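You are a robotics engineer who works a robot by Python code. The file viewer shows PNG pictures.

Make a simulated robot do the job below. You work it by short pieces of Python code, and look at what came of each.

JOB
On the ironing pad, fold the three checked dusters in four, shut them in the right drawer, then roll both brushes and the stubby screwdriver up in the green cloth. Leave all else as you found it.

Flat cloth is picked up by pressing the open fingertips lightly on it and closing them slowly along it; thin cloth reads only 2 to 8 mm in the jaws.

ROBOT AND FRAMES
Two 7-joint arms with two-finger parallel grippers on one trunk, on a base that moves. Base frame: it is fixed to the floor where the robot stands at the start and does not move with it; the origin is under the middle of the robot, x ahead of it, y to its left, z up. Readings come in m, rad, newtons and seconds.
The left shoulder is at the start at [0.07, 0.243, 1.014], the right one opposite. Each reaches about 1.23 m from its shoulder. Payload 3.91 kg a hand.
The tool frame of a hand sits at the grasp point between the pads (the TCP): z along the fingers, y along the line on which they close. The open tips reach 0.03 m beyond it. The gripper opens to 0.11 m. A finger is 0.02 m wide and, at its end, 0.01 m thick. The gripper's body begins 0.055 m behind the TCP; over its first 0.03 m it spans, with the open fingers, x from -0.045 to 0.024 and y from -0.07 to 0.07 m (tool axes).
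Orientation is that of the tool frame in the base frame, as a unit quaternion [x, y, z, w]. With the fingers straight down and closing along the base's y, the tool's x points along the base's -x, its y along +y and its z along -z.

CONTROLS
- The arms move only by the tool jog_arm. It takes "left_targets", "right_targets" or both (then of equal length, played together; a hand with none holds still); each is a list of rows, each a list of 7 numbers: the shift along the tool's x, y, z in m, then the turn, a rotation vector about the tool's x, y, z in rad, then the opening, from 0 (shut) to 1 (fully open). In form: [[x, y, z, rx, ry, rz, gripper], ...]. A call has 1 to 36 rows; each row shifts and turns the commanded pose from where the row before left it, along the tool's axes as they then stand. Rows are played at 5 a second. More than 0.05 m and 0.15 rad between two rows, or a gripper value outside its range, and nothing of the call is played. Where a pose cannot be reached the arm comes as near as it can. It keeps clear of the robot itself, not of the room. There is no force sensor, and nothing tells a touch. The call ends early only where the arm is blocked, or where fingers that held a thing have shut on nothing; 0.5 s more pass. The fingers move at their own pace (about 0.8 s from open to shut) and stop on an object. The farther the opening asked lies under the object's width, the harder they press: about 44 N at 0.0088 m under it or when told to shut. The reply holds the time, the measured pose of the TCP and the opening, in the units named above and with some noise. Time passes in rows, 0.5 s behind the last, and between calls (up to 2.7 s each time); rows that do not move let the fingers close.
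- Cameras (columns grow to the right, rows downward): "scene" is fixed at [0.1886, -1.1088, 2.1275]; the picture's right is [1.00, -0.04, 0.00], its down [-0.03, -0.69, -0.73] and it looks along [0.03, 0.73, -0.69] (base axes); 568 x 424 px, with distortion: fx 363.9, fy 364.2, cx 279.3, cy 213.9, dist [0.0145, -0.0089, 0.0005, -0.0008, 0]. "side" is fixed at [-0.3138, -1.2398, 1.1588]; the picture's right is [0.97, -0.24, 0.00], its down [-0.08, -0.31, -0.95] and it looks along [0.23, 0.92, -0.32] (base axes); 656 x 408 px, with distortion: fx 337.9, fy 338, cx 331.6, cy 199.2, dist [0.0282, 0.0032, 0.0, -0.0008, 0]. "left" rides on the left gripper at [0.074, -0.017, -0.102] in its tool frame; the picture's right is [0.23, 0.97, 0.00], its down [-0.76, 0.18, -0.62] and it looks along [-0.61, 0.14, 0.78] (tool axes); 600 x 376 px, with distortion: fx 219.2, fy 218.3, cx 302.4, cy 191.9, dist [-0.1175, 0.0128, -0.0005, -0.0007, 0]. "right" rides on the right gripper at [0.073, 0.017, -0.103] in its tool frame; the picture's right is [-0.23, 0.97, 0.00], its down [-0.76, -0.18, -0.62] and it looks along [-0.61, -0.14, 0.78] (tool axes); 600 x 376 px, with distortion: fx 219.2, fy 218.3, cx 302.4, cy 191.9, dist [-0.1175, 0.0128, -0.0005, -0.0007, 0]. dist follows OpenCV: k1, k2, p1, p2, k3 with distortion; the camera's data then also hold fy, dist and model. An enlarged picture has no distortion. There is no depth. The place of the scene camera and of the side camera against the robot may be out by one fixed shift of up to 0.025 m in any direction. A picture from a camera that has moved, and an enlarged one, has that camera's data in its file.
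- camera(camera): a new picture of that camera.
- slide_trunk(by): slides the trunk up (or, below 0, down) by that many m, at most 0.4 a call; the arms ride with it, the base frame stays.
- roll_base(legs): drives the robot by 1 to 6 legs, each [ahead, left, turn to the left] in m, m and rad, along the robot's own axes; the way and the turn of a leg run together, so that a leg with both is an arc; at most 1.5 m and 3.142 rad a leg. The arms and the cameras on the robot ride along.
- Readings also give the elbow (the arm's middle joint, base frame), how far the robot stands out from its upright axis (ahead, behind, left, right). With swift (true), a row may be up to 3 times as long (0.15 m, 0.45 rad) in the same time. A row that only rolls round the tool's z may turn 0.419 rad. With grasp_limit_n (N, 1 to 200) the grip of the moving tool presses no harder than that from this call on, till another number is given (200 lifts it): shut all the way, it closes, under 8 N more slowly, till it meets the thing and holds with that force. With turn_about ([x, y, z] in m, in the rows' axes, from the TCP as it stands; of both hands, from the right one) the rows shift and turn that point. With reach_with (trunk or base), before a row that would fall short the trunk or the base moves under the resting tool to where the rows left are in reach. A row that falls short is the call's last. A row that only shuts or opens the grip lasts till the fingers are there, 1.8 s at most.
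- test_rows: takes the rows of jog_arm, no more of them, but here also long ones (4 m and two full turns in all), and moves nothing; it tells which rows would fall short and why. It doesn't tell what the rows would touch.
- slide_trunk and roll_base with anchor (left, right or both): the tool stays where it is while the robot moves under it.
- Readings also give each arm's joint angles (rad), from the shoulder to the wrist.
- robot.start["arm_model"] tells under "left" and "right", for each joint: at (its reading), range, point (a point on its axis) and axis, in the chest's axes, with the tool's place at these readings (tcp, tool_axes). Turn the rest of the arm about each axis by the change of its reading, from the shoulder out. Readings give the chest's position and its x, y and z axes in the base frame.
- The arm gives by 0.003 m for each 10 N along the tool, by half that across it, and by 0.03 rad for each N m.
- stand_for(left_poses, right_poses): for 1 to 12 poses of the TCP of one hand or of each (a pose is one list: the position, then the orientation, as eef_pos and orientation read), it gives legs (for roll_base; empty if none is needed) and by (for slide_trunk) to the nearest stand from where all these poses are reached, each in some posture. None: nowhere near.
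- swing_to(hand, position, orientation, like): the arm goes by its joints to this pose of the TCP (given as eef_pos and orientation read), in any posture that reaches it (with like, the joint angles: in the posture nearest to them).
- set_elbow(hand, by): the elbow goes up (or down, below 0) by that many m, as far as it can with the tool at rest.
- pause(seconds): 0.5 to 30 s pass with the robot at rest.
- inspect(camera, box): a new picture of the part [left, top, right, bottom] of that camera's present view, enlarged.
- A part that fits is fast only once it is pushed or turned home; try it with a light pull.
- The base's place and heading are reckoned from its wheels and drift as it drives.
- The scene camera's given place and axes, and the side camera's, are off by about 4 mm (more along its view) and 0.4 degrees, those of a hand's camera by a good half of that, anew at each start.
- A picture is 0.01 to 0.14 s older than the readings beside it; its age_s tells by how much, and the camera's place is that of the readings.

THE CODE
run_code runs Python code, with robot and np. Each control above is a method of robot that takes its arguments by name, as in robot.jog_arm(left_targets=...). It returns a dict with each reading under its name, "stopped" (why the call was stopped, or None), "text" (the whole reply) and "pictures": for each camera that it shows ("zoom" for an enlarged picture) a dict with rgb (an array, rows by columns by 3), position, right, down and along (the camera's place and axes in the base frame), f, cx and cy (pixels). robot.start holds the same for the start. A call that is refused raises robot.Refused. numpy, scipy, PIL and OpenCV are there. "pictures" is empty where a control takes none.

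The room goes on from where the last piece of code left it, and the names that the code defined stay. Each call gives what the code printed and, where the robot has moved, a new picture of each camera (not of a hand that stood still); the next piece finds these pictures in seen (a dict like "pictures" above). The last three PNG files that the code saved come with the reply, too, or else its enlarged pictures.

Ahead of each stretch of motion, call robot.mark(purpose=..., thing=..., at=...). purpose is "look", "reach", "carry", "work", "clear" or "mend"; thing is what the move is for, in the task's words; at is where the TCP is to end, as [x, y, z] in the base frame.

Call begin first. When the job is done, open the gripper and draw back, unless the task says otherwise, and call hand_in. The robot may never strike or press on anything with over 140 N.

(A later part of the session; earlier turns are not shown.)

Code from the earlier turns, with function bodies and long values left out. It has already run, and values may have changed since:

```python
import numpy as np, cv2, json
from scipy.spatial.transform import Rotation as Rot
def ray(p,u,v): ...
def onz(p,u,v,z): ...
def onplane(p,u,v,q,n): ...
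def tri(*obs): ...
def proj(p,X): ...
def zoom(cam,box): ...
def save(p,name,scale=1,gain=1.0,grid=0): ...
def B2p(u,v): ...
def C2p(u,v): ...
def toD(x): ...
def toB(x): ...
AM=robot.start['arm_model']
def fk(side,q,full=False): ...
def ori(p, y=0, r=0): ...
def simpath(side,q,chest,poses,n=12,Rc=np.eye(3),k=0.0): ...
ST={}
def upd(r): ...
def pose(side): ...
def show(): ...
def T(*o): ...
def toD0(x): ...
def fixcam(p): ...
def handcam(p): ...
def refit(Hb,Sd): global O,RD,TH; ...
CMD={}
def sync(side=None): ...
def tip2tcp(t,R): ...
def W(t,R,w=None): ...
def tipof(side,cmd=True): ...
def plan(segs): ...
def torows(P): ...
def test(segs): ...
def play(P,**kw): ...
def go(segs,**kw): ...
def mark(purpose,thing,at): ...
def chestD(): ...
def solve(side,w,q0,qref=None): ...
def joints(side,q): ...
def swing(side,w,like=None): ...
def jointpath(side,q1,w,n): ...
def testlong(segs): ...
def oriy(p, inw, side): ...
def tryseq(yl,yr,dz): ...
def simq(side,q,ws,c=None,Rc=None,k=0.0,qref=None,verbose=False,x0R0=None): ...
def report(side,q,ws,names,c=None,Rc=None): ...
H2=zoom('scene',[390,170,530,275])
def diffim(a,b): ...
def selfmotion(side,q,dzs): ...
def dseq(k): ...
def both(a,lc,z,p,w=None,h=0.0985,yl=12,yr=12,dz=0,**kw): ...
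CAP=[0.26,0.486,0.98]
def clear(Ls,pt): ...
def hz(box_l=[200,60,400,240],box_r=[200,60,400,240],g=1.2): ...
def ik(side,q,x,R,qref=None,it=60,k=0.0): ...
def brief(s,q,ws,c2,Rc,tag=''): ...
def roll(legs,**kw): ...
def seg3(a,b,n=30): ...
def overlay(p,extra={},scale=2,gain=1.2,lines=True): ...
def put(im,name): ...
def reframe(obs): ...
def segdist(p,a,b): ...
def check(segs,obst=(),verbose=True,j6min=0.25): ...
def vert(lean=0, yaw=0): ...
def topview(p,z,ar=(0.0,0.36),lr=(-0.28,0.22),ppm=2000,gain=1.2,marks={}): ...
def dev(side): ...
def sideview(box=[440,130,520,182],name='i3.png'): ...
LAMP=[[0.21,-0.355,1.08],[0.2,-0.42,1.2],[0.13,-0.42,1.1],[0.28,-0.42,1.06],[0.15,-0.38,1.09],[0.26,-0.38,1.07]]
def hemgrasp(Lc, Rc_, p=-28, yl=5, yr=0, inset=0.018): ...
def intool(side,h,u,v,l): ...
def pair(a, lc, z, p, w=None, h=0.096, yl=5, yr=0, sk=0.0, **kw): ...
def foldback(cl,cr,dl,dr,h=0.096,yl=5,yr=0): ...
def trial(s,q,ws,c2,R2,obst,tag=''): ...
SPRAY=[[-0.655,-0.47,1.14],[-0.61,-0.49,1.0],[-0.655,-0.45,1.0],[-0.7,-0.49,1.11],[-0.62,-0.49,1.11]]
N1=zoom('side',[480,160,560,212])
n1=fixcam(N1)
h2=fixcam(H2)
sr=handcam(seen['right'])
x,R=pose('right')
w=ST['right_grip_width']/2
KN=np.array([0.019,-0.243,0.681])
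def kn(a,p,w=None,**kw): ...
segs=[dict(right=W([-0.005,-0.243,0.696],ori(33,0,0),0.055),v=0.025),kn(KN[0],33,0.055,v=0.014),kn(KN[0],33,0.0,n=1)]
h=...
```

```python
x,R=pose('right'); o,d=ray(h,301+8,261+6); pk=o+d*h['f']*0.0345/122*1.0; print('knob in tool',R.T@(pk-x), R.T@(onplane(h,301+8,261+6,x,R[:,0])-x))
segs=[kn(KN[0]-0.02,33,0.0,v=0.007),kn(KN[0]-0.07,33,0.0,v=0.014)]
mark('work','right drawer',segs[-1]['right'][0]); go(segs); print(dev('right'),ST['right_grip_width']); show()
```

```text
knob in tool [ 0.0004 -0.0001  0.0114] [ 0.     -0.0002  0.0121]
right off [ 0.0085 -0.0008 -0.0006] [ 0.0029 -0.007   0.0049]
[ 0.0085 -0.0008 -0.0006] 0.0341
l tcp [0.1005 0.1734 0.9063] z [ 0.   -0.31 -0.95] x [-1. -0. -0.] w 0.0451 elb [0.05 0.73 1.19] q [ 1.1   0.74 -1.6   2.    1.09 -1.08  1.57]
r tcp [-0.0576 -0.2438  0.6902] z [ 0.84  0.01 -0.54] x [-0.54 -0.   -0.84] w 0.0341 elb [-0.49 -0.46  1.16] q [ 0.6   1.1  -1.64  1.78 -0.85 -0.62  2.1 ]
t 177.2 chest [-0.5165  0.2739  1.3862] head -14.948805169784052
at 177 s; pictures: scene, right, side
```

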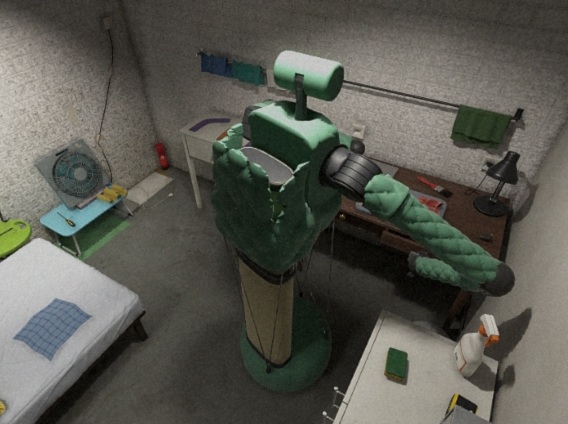

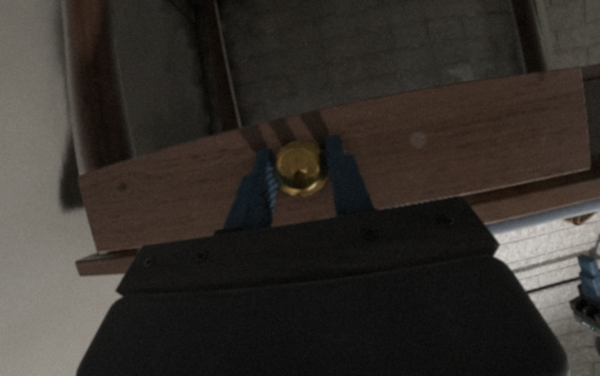

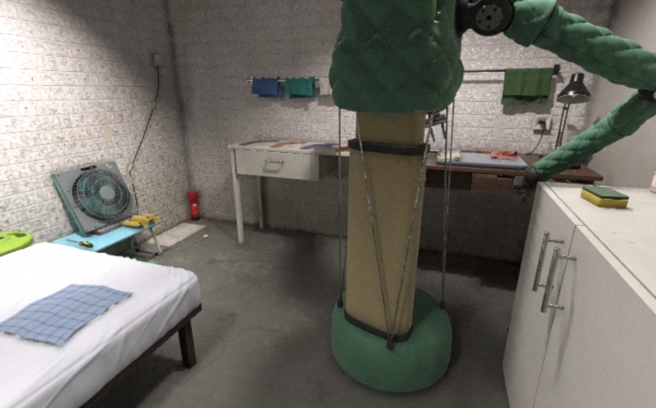

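```python
KN=np.array([0.014,-0.243,0.684])
def kn(a,p,w=None,**kw):
    R=ori(p,0,0); return dict(right=W(np.array([a,KN[1],KN[2]])+0.018*R[:,2],R,w),**kw)
print(kn(KN[0]-0.07,33)['right'][0],CMD['right'][0])
segs=[kn(KN[0]-0.24,58,0.0,v=0.018)]
if check(segs,SPRAY):
    mark('work','right drawer',segs[-1]['right'][0]); go(segs); print(dev('right'),ST['right_grip_width']); show()
    put(overlay(fixcam(zoom('scene',[350,200,490,305])),lines=False,gain=1.6),'i1.png')
```

```text
[-0.0661 -0.243   0.6905] [-0.0661 -0.243   0.6908]
r rows 10 lim j4 0.50 min|j6| 0.60 err 0.000 elb minz 1.17 minl -0.50 end [ 0.72  1.28 -1.89  2.01 -0.23 -0.6   1.61] [-0.54 -0.5   1.24] clear [0.077, 0.128, 0.157, 0.13, 0.061]
right off [ 0.0089 -0.0021  0.    ] [-0.     -0.0139  0.0065]
[ 0.0089 -0.0021  0.    ] 0.0342
l tcp [0.1005 0.1734 0.9061] z [ 0.   -0.31 -0.95] x [-1. -0. -0.] w 0.0451 elb [0.05 0.73 1.19] q [ 1.1   0.74 -1.6   2.    1.09 -1.08  1.56]
r tcp [-0.2235 -0.2451  0.6942] z [ 0.54  0.   -0.84] x [-0.84 -0.01 -0.54] w 0.0342 elb [-0.54 -0.49  1.24] q [ 0.72  1.28 -1.89  2.   -0.29 -0.6   1.66]
t 179.5 chest [-0.5178  0.2737  1.3865] head -14.948805169784052
at 180 s; pictures: scene, right, side, i1.png
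```

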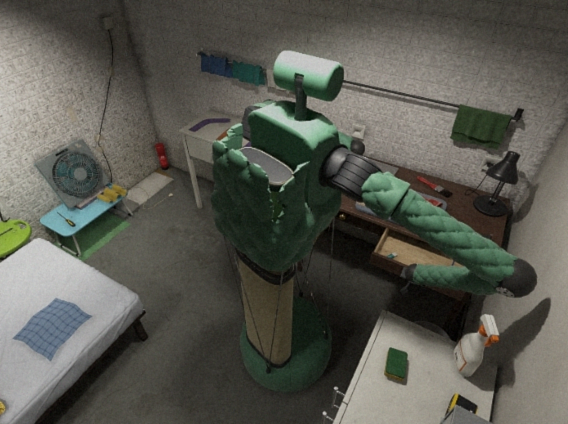

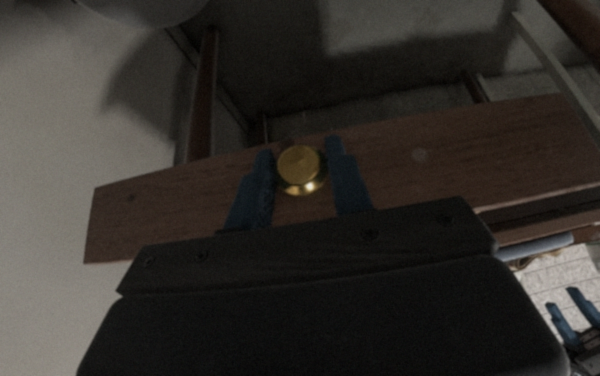

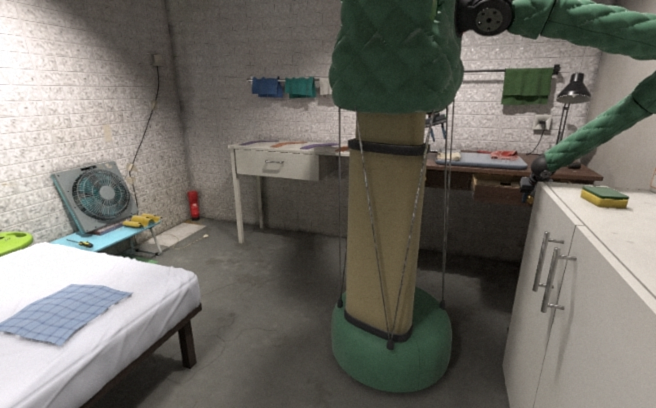

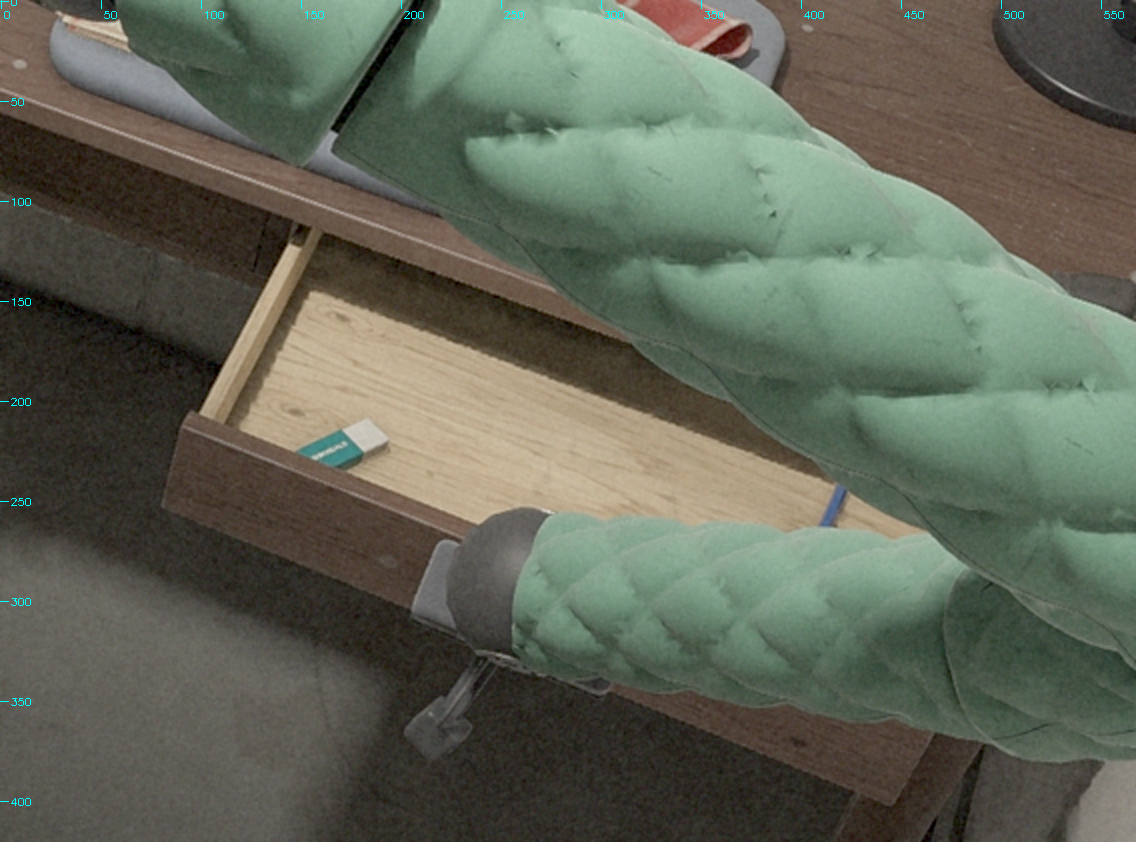

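```python
s_=fixcam(zoom('scene',[350,200,490,305]))
for z in (0.65,): print('eraser',[onz(s_,u,v,z+0.01) for u,v in[(148,226),(183,209),(194,219),(165,233)]],'pen',onz(s_,420,243,z+0.004),onz(s_,413,262,z+0.004),'floor left',onz(s_,155,146,z),onz(s_,120,213,z))
print('front top',onz(s_,95,206,0.721),onz(s_,91,213,0.721),'bottom',onz(s_,81,254,0.642),onz(s_,446,402,0.642),'side',onz(s_,155,114,0.712),onz(s_,161,117,0.712))
put(topview(s_,0.65,ar=(-0.25,0.2),lr=(-0.52,0.04),gain=1.6),'t.png')
```

```text
eraser [array([-0.1269, -0.0702,  0.66  ]), array([-0.0758, -0.1011,  0.66  ]), array([-0.0855, -0.1186,  0.66  ]), array([-0.1273, -0.093 ,  0.66  ])] pen [ 0.0256 -0.3833  0.654 ] [-0.0112 -0.3816  0.654 ] floor left [ 0.0263 -0.033   0.65  ] [-0.1145 -0.0303  0.65  ]
front top [-0.1841 -0.0072  0.721 ] [-0.1977 -0.0068  0.721 ] bottom [-0.1991 -0.0082  0.642 ] [-0.1976 -0.4585  0.642 ] side [ 0.0211 -0.0216  0.712 ] [ 0.0196 -0.0304  0.712 ]
at 180 s; pictures: t.png
```

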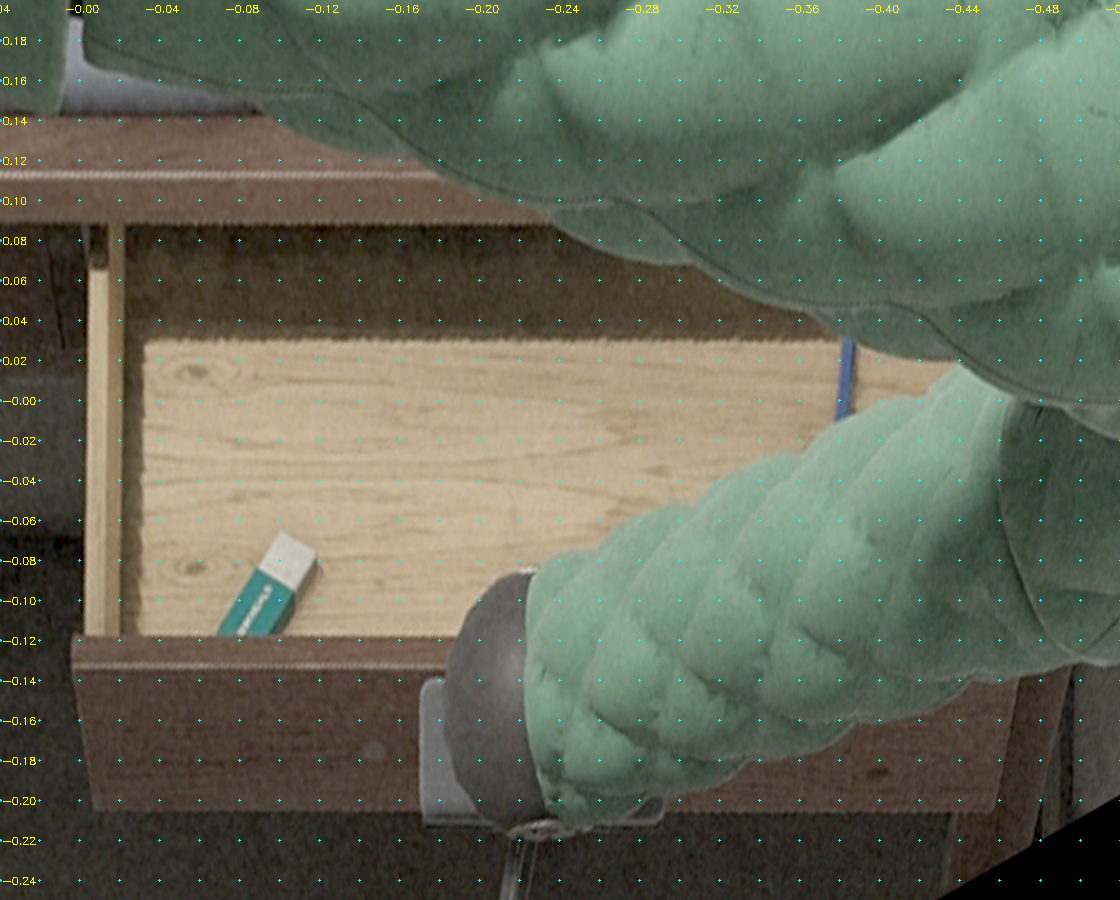

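```python
segs=[kn(KN[0]-0.292,72,0.0,v=0.011)]
if check(segs,SPRAY):
    mark('work','right drawer',segs[-1]['right'][0]); go(segs); print(dev('right'),ST['right_grip_width']); show()
```

```text
r rows 5 lim j4 0.46 min|j6| 0.61 err 0.000 elb minz 1.24 minl -0.50 end [ 0.86  1.3  -2.03  2.05  0.17 -0.64  1.31] [-0.53 -0.5   1.26] clear [0.084, 0.142, 0.166, 0.136, 0.082]
right off [ 0.0085 -0.0025  0.0004] [-0.0008 -0.0157  0.0067]
[ 0.0085 -0.0025  0.0004] 0.0342
l tcp [0.1008 0.1735 0.9059] z [ 0.   -0.31 -0.95] x [-1. -0. -0.] w 0.0451 elb [0.05 0.73 1.19] q [ 1.1   0.74 -1.6   1.99  1.09 -1.08  1.56]
r tcp [-0.2732 -0.2455  0.6958] z [ 0.32  0.   -0.95] x [-0.95 -0.01 -0.32] w 0.0342 elb [-0.54 -0.5   1.26] q [ 0.86  1.31 -2.04  2.05  0.11 -0.63  1.35]
t 181.0 chest [-0.5174  0.2738  1.3869] head -14.948805169784052
at 181 s; pictures: scene, right, side
```

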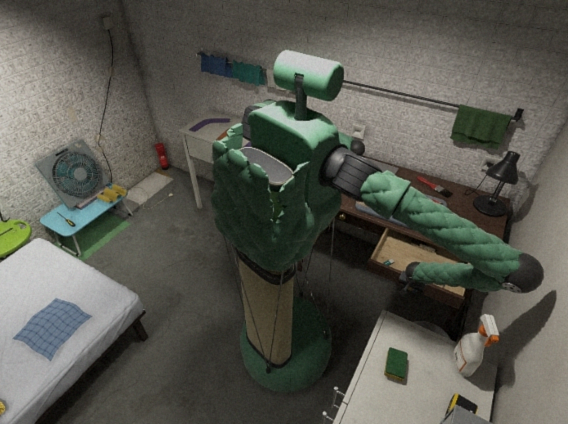

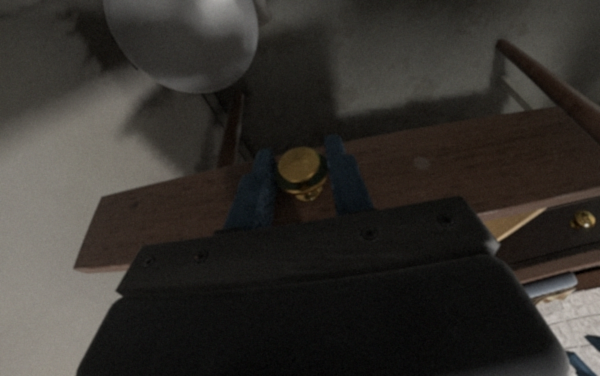

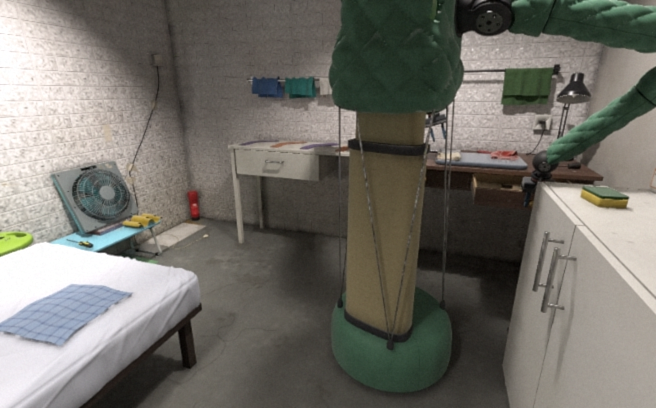

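```python
rel=[kn(KN[0]-0.286,72,0.0,n=1),kn(KN[0]-0.286,72,0.056,n=2),dict(right=W([-0.285,-0.243,0.745],ori(78,0,0),0.056),v=0.025)]
nxt=[dict(right=W([-0.23,-0.24,0.81],ori(85,0,0),0.05),left=W([0.16,0.13,0.875],vert(-8),0.05),v=0.03),dict(right=W([-0.10,-0.22,0.87],vert(0),0.05),left=W([0.255,0.068,0.855],vert(5),0.05),v=0.04)]
if check(rel+nxt,SPRAY+[CAP]):
    mark('clear','right drawer',rel[-1]['right'][0]); go(rel)
    mark('reach','red checked duster',nxt[-1]['right'][0]); go(nxt); show()
    hR=handcam(zoom('right',[0,0,600,376])); hL=handcam(zoom('left',[150,0,500,220]))
    put(topview(handcam(robot.camera(camera='right')['pictures']['right']),0.652,ar=(-0.28,0.12),lr=(-0.52,0.04),gain=1.6),'t.png'); put(topview(hL,0.79,ar=(0.12,0.36),lr=(-0.1,0.22),ppm=3000),'t2.png')
```

```text
l rows 14 lim j4 0.53 min|j6| 1.08 err 0.000 elb minz 1.20 minl 0.51 end [ 1.24  0.35 -1.67  1.4   1.27 -1.4   1.36] [0.12 0.51 1.21] clear [0.921, 0.892, 0.896, 0.963, 0.906, 0.174]
r rows 14 lim j4 0.27 min|j6| 0.64 err 0.000 elb minz 1.26 minl -0.51 end [ 1.33  1.2  -1.93  2.12  1.16 -1.13  0.77] [-0.44 -0.51  1.32] clear [0.102, 0.155, 0.179, 0.152, 0.098, 0.71]
at 181 s; pictures: none, as the robot has not moved
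```

```python
import inspect as _i
_check=check
def check(segs,obst=(),verbose=True,j6min=0.25,minz=0.93):
    P=plan(segs) if isinstance(segs,list) else segs; ok=True
    for s,L in P.items():
        q=np.array(ST[s+'_joint angles']); d=pose(s)[0]-joints(s,q)[2]
        Q=np.vstack(simq(s,q,[[w[0]-d,w[1]] for w in L])); rg=np.array(AM[s]['range'])
        marg=np.minimum(Q[:,:7]-rg[:,0],rg[:,1]-Q[:,:7]).min(0); JJ=[joints(s,qq) for qq in Q[:,:7]]; E=np.array([j[0] for j in JJ])
        cl=[round(min(clear(L,o),min(min(segdist(o,j[0],j[1]+d)-0.055,np.linalg.norm(j[0]-o)-0.075) for j in JJ)),3) for o in obst]
        if verbose: print(s[0],'rows',len(L),'lim j%d %.2f'%(marg.argmin()+1,marg.min()),'min|j6| %.2f'%np.abs(Q[:,5]).min(),'err %.3f'%Q[:,7].max(),'elb minz %.2f minl %.3f'%(E[:,2].min(),E[:,1].min()),'end',np.round(Q[-1,:7],2),np.round(E[-1],2),'clear',[float(v) for v in cl])
        m2=marg.copy(); m2[2]+=0.05
        ok&= m2.min()>0.06 and np.abs(Q[:,5]).min()>j6min and E[:,1].min()>-0.522 and E[:,2].min()>minz and Q[:,7].max()<0.003 and all(v>0.02 for v in cl)
    if not ok: print('NOT OK')
    return bool(ok)
def pic(cam): 
    p=robot.camera(camera=cam)['pictures'][cam]; return handcam(p) if cam in('left','right') else fixcam(p)
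if check(rel+nxt,SPRAY+[CAP]):
    mark('clear','right drawer',rel[-1]['right'][0]); go(rel)
    mark('reach','red checked duster',nxt[-1]['right'][0]); go(nxt); show()
    hR=pic('right'); hL=handcam(zoom('left',[150,0,500,220]))
    put(topview(hR,0.652,ar=(-0.28,0.12),lr=(-0.52,0.04),gain=1.6),'t.png'); put(topview(hL,0.79,ar=(0.12,0.36),lr=(-0.1,0.22),ppm=3000),'t2.png')
```

```text
l rows 14 lim j4 0.52 min|j6| 1.09 err 0.000 elb minz 1.20 minl 0.513 end [ 1.24  0.35 -1.66  1.4   1.27 -1.4   1.37] [0.12 0.51 1.22] clear [0.921, 0.892, 0.896, 0.963, 0.906, 0.175]
r rows 14 lim j4 0.26 min|j6| 0.64 err 0.000 elb minz 1.26 minl -0.514 end [ 1.32  1.21 -1.93  2.14  1.14 -1.14  0.78] [-0.44 -0.51  1.32] clear [0.099, 0.153, 0.177, 0.15, 0.096, 0.71]
right off [ 0.0016 -0.0024 -0.0002] [0.0046 0.0005 0.0032]
right off [ 0.0032 -0.0019 -0.0017] [-0.0009 -0.0018  0.0016]
l tcp [0.2562 0.0648 0.8829] z [-0.    0.09 -1.  ] x [-1. -0.  0.] w 0.05 elb [0.12 0.52 1.21] q [ 1.23  0.36 -1.66  1.41  1.26 -1.4   1.37]
r tcp [-0.0968 -0.2219  0.8983] z [ 0. -0. -1.] x [-1. -0. -0.] w 0.0491 elb [-0.45 -0.51  1.32] q [ 1.31  1.22 -1.92  2.14  1.13 -1.13  0.78]
t 186.0 chest [-0.5157  0.2713  1.3876] head -14.948805169784052
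at 186 s; pictures: scene, right, left, side, t.png, t2.png
```

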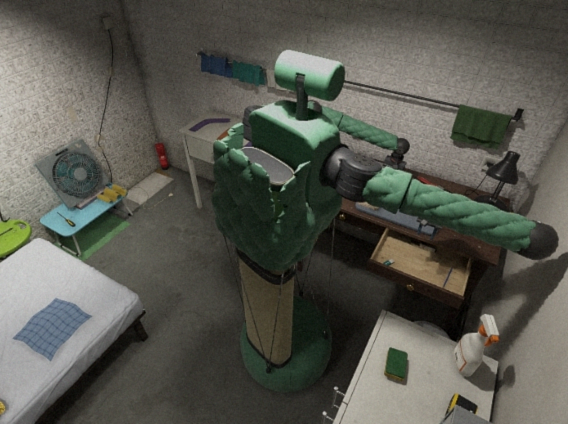

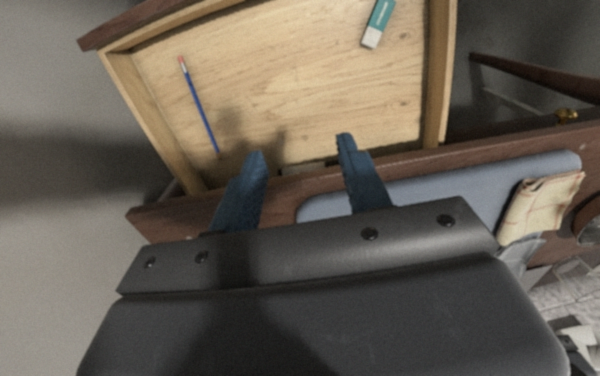

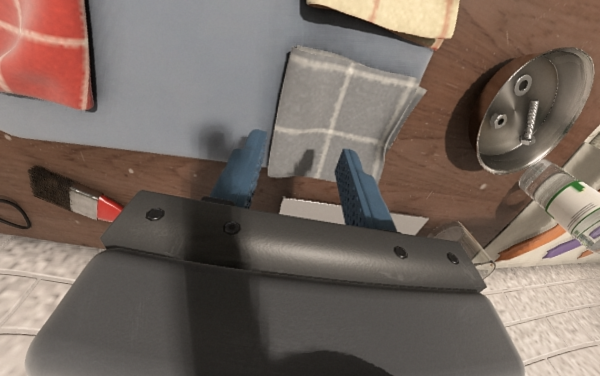

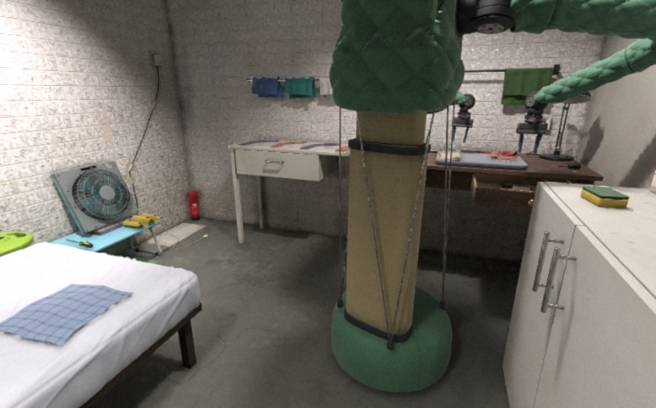

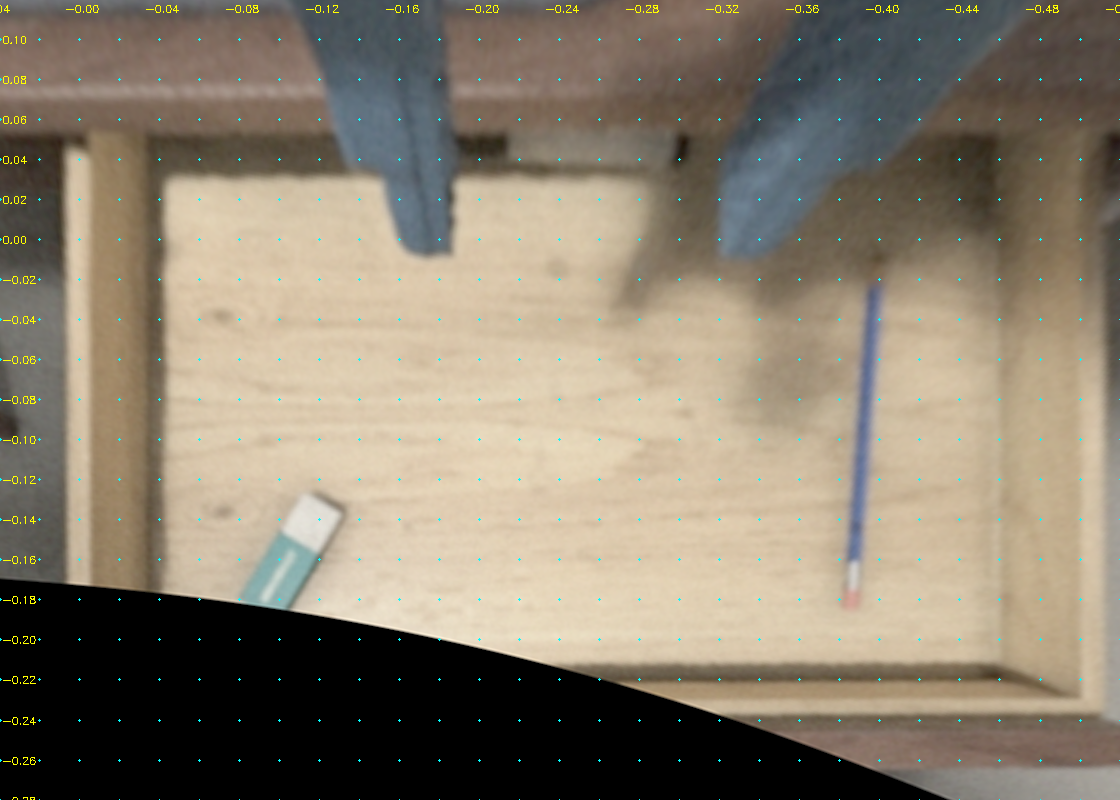

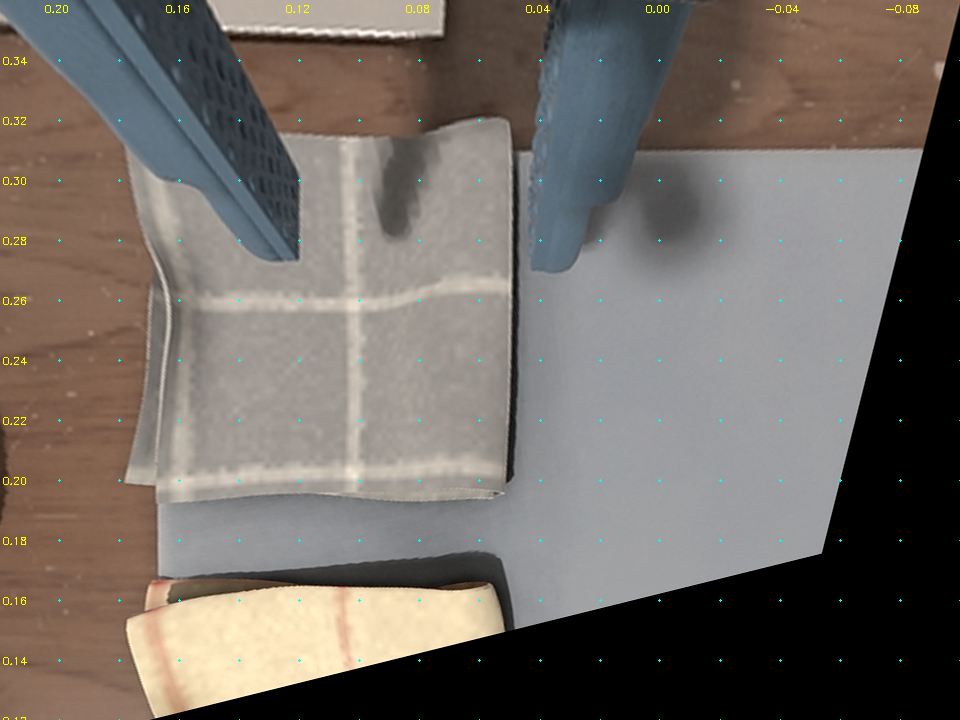

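```python
import inspect as _i
show()
ps=pic('scene'); pl=pic('left'); pr=pic('right')
put(ps['rgb'],'a.png'); put(np.vstack([pl['rgb'],pr['rgb']]),'b.png')
```

```text
l tcp [0.2562 0.0648 0.8829] z [-0.    0.09 -1.  ] x [-1. -0.  0.] w 0.05 elb [0.12 0.52 1.21] q [ 1.23  0.36 -1.66  1.41  1.26 -1.4   1.37]
r tcp [-0.0968 -0.2219  0.8983] z [ 0. -0. -1.] x [-1. -0. -0.] w 0.0491 elb [-0.45 -0.51  1.32] q [ 1.31  1.22 -1.92  2.14  1.13 -1.13  0.78]
t 186.0 chest [-0.5157  0.2713  1.3876] head -14.948805169784052
at 186 s; pictures: a.png, b.png
```

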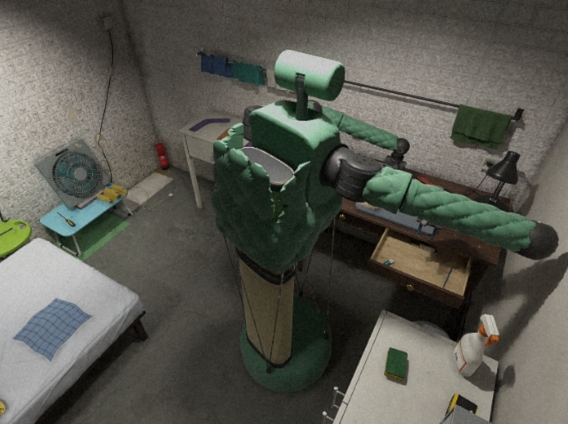

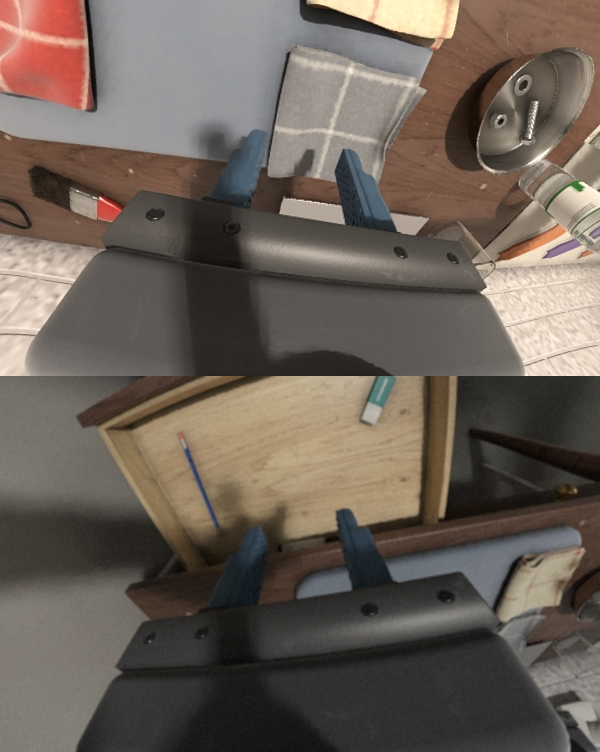

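```python
import dis
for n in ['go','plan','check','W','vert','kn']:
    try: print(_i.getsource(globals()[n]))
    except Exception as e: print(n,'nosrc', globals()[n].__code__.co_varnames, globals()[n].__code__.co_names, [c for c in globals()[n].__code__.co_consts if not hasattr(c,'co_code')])
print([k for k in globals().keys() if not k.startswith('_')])
put(topview(pl,0.79,ar=(0.0,0.36),lr=(-0.28,0.22),ppm=2000),'a.png')
z=zoom('scene',[340,180,500,320]); put(z['rgb'],'b.png')
z=zoom('side',[420,130,600,280]); put(z['rgb'],'c.png')
```

```text
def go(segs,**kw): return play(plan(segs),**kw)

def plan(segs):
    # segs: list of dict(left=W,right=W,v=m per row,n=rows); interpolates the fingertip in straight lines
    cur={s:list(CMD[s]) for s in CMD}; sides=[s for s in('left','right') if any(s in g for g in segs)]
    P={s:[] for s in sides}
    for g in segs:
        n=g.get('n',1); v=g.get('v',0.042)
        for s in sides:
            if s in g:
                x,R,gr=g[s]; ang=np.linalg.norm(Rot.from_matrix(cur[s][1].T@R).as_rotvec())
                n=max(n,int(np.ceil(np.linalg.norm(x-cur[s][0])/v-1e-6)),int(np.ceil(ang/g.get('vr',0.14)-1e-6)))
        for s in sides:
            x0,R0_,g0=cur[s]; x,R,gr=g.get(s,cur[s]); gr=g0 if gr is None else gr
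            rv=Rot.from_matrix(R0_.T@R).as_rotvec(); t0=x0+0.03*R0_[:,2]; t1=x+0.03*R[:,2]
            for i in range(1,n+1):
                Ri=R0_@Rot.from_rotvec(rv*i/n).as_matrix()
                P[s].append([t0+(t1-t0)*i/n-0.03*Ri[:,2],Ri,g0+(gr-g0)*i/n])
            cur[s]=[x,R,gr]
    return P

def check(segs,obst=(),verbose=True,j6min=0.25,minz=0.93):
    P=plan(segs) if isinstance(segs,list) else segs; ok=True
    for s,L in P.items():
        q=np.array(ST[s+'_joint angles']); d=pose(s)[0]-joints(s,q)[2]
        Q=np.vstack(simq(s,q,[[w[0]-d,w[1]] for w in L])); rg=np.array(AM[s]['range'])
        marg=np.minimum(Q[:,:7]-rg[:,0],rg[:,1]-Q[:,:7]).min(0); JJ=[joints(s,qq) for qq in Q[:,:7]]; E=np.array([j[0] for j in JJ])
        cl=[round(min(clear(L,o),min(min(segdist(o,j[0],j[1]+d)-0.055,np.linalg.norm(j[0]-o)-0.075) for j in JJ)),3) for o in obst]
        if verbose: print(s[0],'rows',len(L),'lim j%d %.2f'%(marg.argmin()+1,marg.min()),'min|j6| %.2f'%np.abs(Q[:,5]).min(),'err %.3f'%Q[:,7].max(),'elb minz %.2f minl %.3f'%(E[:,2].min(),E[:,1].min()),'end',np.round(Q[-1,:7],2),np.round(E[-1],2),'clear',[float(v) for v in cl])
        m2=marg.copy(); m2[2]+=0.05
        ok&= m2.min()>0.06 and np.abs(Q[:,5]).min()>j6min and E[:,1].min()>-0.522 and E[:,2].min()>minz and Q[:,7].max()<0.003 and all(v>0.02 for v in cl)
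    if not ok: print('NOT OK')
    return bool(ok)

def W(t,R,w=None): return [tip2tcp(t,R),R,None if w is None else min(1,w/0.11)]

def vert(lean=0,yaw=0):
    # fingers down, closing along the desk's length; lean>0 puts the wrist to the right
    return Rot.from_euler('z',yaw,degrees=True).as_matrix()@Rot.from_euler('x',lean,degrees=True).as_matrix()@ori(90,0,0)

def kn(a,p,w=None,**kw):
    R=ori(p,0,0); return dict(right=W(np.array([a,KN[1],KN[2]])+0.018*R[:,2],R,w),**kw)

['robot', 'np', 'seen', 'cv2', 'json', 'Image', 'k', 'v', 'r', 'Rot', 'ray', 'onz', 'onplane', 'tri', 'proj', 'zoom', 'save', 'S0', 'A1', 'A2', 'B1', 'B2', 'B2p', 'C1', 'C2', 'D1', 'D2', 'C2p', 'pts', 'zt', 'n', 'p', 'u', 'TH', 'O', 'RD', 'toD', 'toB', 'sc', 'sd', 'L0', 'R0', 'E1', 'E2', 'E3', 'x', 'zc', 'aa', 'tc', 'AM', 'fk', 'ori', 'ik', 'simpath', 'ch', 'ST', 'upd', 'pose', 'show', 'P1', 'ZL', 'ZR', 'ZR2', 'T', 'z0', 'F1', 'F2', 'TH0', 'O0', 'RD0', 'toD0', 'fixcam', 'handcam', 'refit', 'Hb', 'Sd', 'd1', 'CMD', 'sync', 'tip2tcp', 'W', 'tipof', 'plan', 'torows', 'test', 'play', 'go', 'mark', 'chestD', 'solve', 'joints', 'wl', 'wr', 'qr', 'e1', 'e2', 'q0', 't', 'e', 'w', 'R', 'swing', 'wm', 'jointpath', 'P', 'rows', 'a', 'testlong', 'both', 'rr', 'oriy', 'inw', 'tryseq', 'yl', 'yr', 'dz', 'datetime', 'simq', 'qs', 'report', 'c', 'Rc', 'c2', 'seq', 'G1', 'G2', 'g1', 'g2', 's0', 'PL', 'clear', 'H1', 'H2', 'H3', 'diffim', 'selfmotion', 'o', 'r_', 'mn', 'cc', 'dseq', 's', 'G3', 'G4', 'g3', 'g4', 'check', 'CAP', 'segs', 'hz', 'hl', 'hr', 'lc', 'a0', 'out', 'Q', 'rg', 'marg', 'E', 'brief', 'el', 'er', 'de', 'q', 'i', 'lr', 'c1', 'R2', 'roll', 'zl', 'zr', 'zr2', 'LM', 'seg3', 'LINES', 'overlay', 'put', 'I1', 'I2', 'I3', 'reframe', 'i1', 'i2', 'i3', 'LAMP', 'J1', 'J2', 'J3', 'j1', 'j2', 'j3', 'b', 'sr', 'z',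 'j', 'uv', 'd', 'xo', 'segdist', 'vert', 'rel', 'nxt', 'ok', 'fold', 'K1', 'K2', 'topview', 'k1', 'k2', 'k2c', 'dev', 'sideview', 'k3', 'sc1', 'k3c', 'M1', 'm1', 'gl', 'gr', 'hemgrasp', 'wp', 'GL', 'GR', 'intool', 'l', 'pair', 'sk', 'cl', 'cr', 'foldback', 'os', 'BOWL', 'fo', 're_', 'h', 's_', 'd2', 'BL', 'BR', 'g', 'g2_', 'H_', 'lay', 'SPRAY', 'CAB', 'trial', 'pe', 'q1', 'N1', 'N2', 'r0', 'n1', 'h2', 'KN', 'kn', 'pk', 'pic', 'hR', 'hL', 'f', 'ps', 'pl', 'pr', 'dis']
at 186 s; pictures: a.png, b.png, c.png
```

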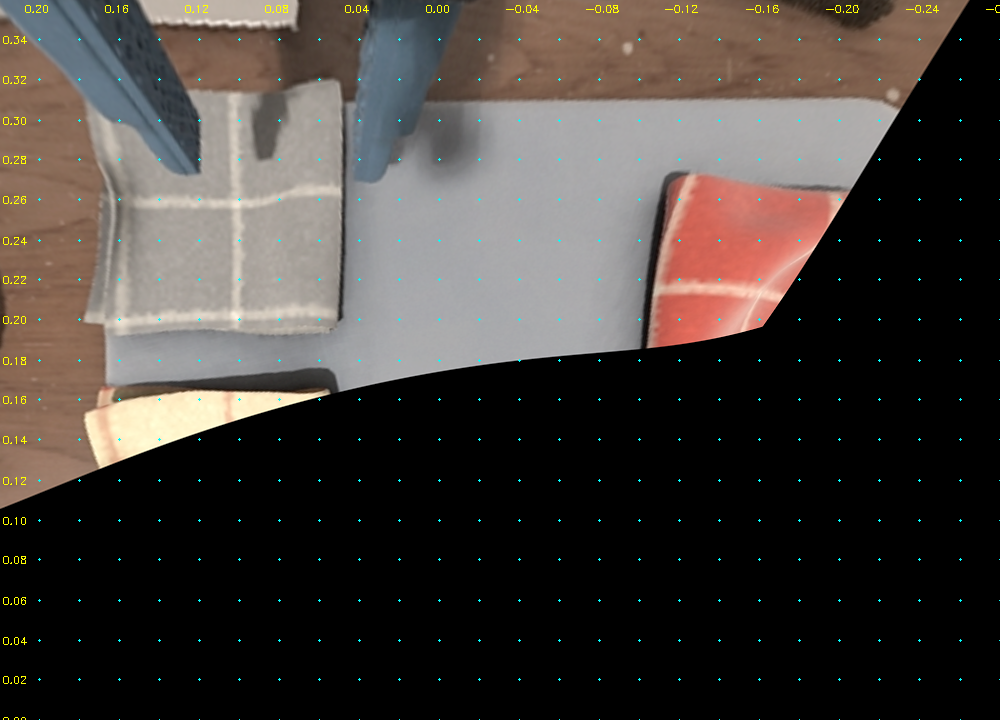

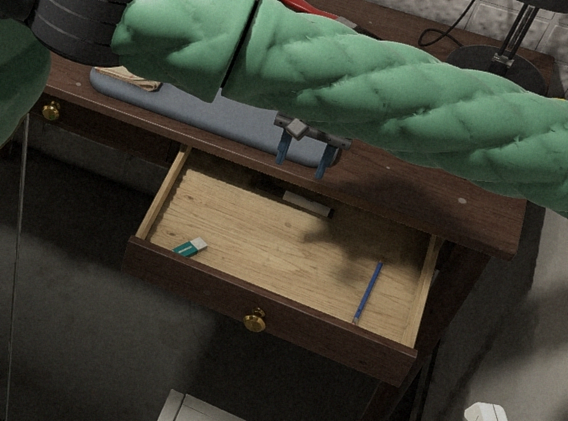

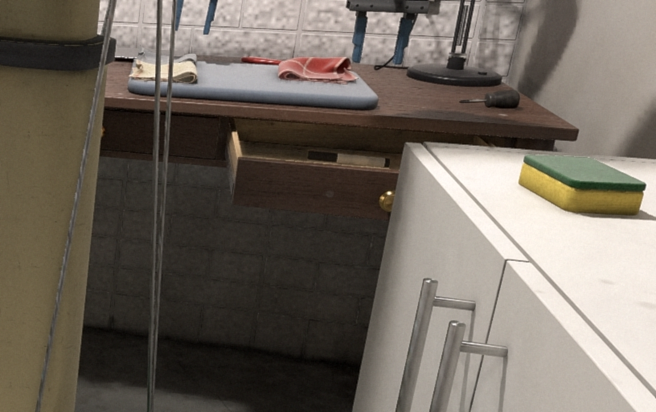

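```python
z=zoom('side',[485,138,530,166]); put(z['rgb'],'a.png')
z=zoom('left',[0,0,130,130]); put(z['rgb'],'b.png')
z=zoom('side',[445,138,490,166]); put(z['rgb'],'c.png')
```

```text
at 186 s; pictures: a.png, b.png, c.png
```

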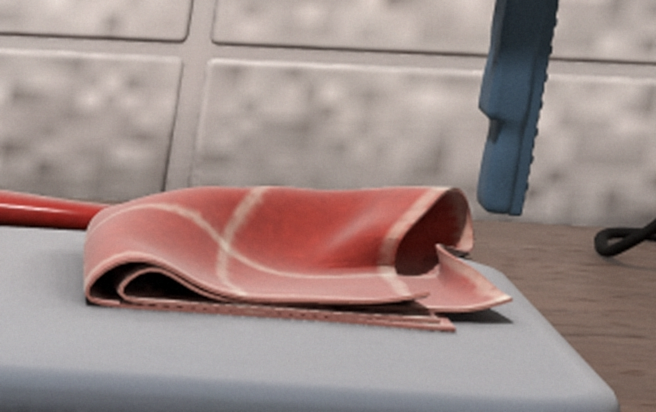

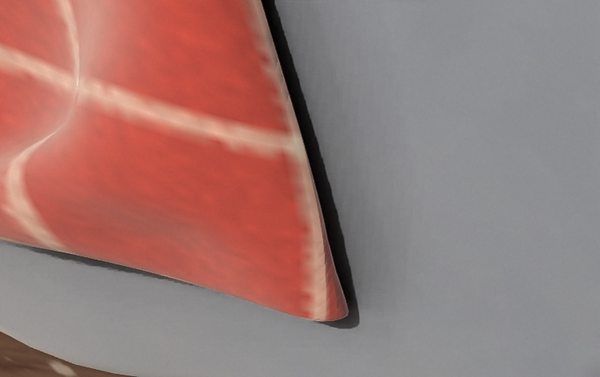

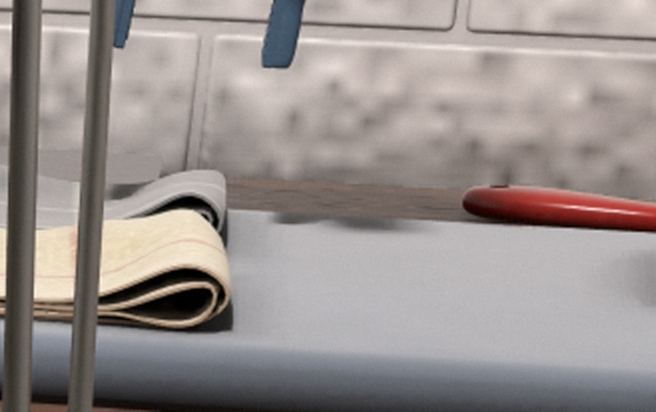

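```python
print(np.round(AM['left']['range'],2).tolist())
def vp(lean=0,pitch=90,yaw=0):
    return Rot.from_euler('z',yaw,degrees=True).as_matrix()@Rot.from_euler('x',lean,degrees=True).as_matrix()@ori(pitch,0,0)
Rg=vp(5,80)
ap=[dict(left=W([0.256,0.0665,0.815],Rg,0.045),right=W([0.03,-0.19,0.88],vp(0,85),0.05),n=3),
    dict(left=W([0.256,0.0665,0.795],Rg,0.045),right=W([0.13,-0.16,0.875],vp(0,80),0.05),n=2),
    dict(left=W([0.256,0.0665,0.7875],Rg,0.045),right=W([0.205,-0.135,0.865],vp(0,80),0.05),n=2)]
cl_=[dict(left=W([0.256,0.086,0.7865],Rg,0.0),n=10)]
car=[dict(left=W([0.256,0.11,0.84],Rg,0),v=0.025),dict(left=W([0.24,0.12,0.90],Rg,0)),dict(left=W([0.05,0.03,0.92],Rg,0)),dict(left=W([-0.08,-0.055,0.88],Rg,0)),dict(left=W([-0.08,-0.06,0.76],Rg,0)),dict(left=W([-0.065,-0.145,0.662],vp(10,80),0))]
check(ap+cl_+car,[CAP]+list(LAMP)+list(SPRAY),minz=0.9)
for ln in (0,5,15):
    check(ap+cl_+car[:4]+[dict(left=W([-0.155,-0.16,0.76],vp(0,90),0)),dict(left=W([-0.155,-0.25,0.662],vp(ln,90),0))],[CAP],minz=0.9)
```

```text
[[-1.15, 2.97], [-0.4, 2.57], [-2.57, 2.57], [0.03, 2.51], [-2.86, 2.86], [-2.01, 2.01], [-3.0, 3.0]]
l rows 41 lim j2 0.25 min|j6| 1.29 err 0.000 elb minz 1.08 minl 0.269 end [ 0.97 -0.15 -1.9   1.25  0.92 -1.42  1.87] [-0.01  0.27  1.08] clear [0.163, 0.331, 0.408, 0.346, 0.411, 0.322, 0.374, 0.586, 0.539, 0.556, 0.629, 0.568]
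r rows 41 lim j4 0.38 min|j6| 1.07 err 0.000 elb minz 1.28 minl -0.509 end [ 1.33  0.74 -1.81  1.65  1.21 -1.07  0.77] [-0.21 -0.41  1.28] clear [0.552, 0.148, 0.201, 0.162, 0.226, 0.14, 0.184, 0.212, 0.288, 0.316, 0.264, 0.204]
l rows 43 lim j2 0.12 min|j6| 1.27 err 0.000 elb minz 1.06 minl 0.215 end [ 0.88 -0.28 -1.82  1.11  0.97 -1.27  1.83] [-0.07  0.21  1.06] clear [0.163]
r rows 43 lim j4 0.38 min|j6| 1.07 err 0.000 elb minz 1.28 minl -0.509 end [ 1.33  0.74 -1.81  1.65  1.21 -1.07  0.77] [-0.21 -0.41  1.28] clear [0.552]
l rows 43 lim j2 0.08 min|j6| 1.29 err 0.000 elb minz 1.06 minl 0.195 end [ 0.88 -0.32 -1.83  1.05  1.01 -1.34  1.8 ] [-0.08  0.19  1.06] clear [0.163]
r rows 43 lim j4 0.38 min|j6| 1.07 err 0.000 elb minz 1.28 minl -0.509 end [ 1.33  0.74 -1.81  1.65  1.21 -1.07  0.77] [-0.21 -0.41  1.28] clear [0.552]
l rows 43 lim j2 0.03 min|j6| 1.29 err 0.036 elb minz 1.02 minl 0.175 end [ 0.72 -0.37 -1.6   0.89  0.79 -1.62  1.67] [-0.14  0.19  1.02] clear [0.163]
r rows 43 lim j4 0.38 min|j6| 1.07 err 0.000 elb minz 1.28 minl -0.509 end [ 1.33  0.74 -1.81  1.65  1.21 -1.07  0.77] [-0.21 -0.41  1.28] clear [0.552]
NOT OK
at 186 s; pictures: none, as the robot has not moved
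```

```python
mark('reach','grey checked duster',[0.256,0.0665,0.815])
go(ap)
print(dev('left')); show()
z=zoom('side',[445,132,490,160]); put(z['rgb'],'a.png')
put(hz([200,40,440,220],[150,40,450,240]),'b.png') if False else None
pl=pic('left'); pr=pic('right')
z=zoom('left',[200,60,420,200]); put(z['rgb'],'b.png')
put(topview(pr,0.80,ar=(0.05,0.36),lr=(-0.32,0.1),ppm=2000),'c.png')
```

```text
[ 0.0008 -0.0004  0.0001]
l tcp [0.2516 0.0635 0.817 ] z [ 0.17  0.08 -0.98] x [-0.98  0.01 -0.17] w 0.044 elb [0.11 0.51 1.19] q [ 1.19  0.33 -1.74  1.41  1.04 -1.29  1.48]
r tcp [ 0.2015 -0.1352  0.894 ] z [ 0.18 -0.   -0.98] x [-0.98 -0.   -0.18] w 0.0491 elb [-0.22 -0.41  1.28] q [ 1.33  0.74 -1.8   1.66  1.2  -1.07  0.77]
t 189.0 chest [-0.5142  0.2731  1.3869] head -14.948805169784052
at 189 s; pictures: scene, right, left, side, a.png, b.png, c.png
```

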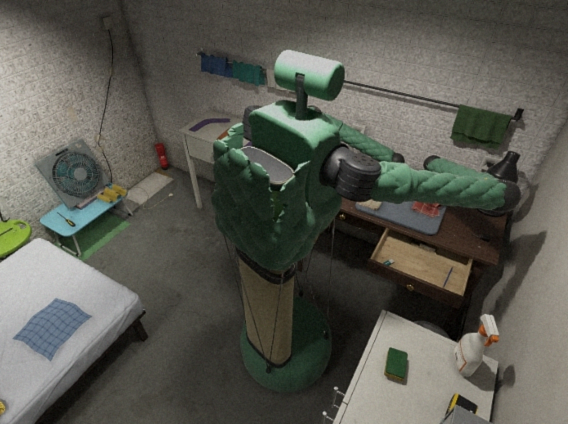

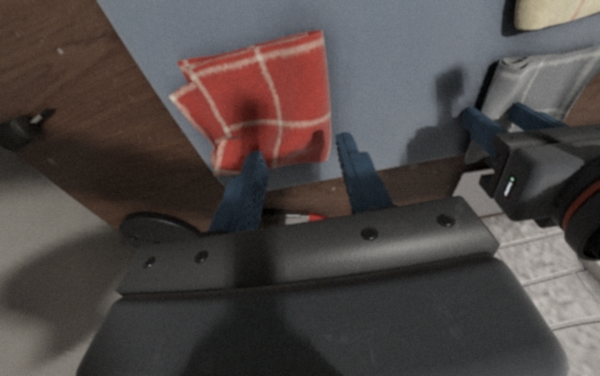

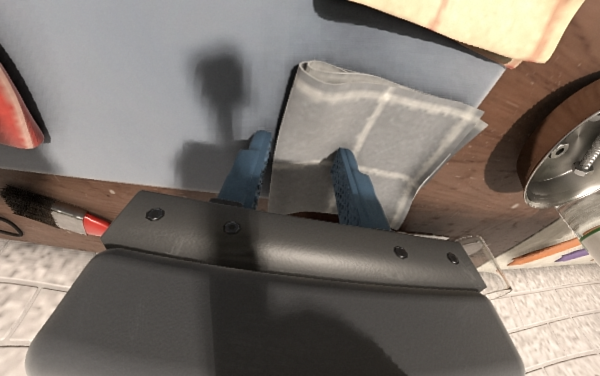

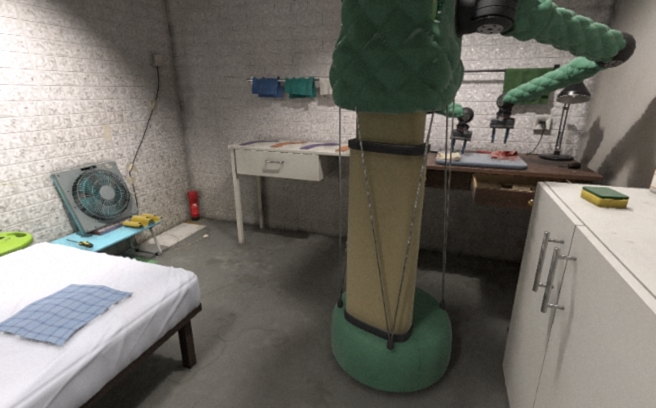

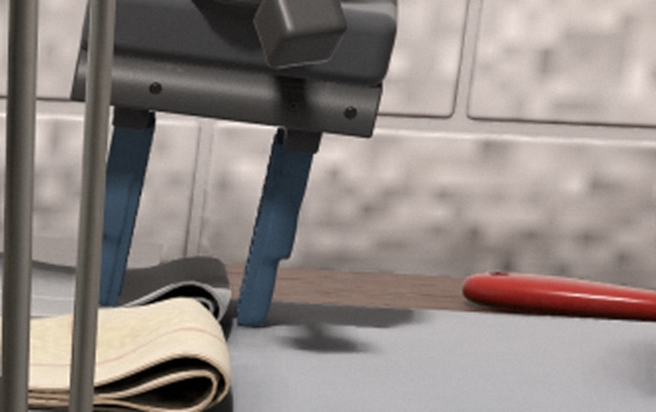

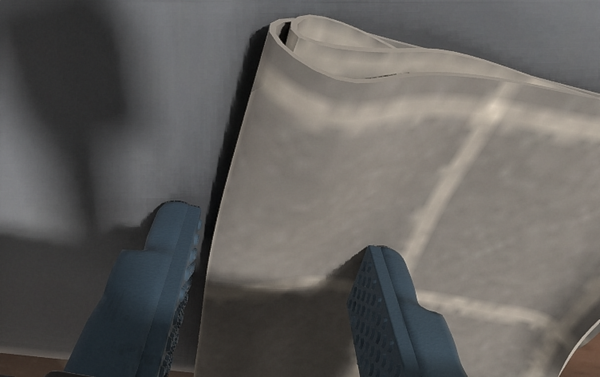

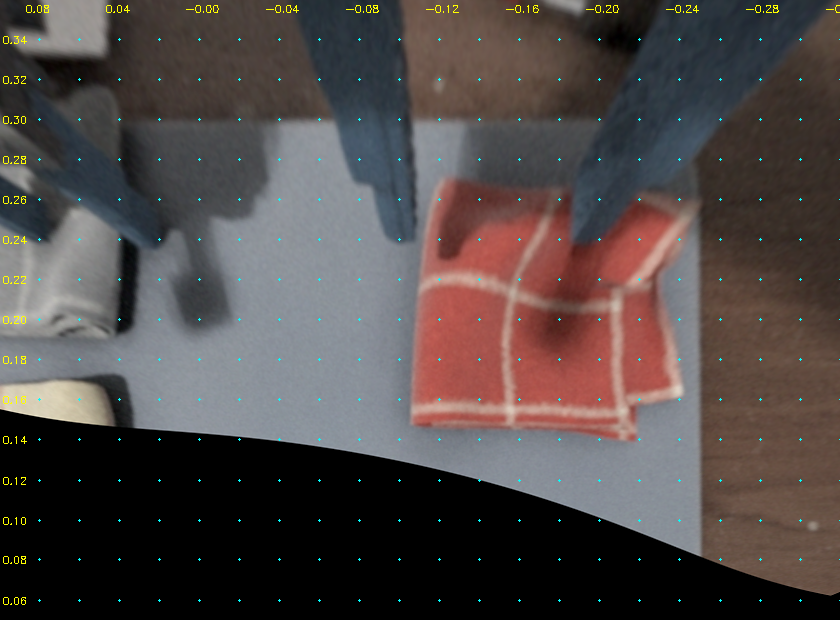

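```python
mark('work','grey checked duster',[0.256,0.086,0.815])
go([dict(left=W([0.256,0.0665,0.7855],Rg,0.045),n=1),dict(left=W([0.256,0.085,0.7845],Rg,0.004),n=9),dict(left=W([0.256,0.086,0.7845],Rg,0.0),n=2)])
print(dev('left')); show()
z=zoom('side',[440,132,490,163]); put(z['rgb'],'a.png')
z=zoom('left',[200,40,470,210]); put(z['rgb'],'b.png')
z=zoom('right',[450,20,600,170]); put(z['rgb'],'c.png')
```

```text
left off [-0.     -0.0037  0.004 ] [-0.0051 -0.008   0.0069]
[-0.     -0.0037  0.004 ]
l tcp [0.2507 0.0797 0.8179] z [ 0.18  0.08 -0.98] x [-0.98  0.01 -0.18] w 0.0104 elb [0.11 0.53 1.19] q [ 1.19  0.36 -1.74  1.44  1.03 -1.29  1.49]
r tcp [ 0.2013 -0.1354  0.8939] z [ 0.18 -0.   -0.98] x [-0.98 -0.   -0.18] w 0.0491 elb [-0.21 -0.41  1.28] q [ 1.33  0.74 -1.8   1.66  1.2  -1.07  0.77]
t 191.6 chest [-0.5151  0.2724  1.3869] head -14.948805169784052
at 192 s; pictures: scene, left, side, a.png, b.png, c.png
```

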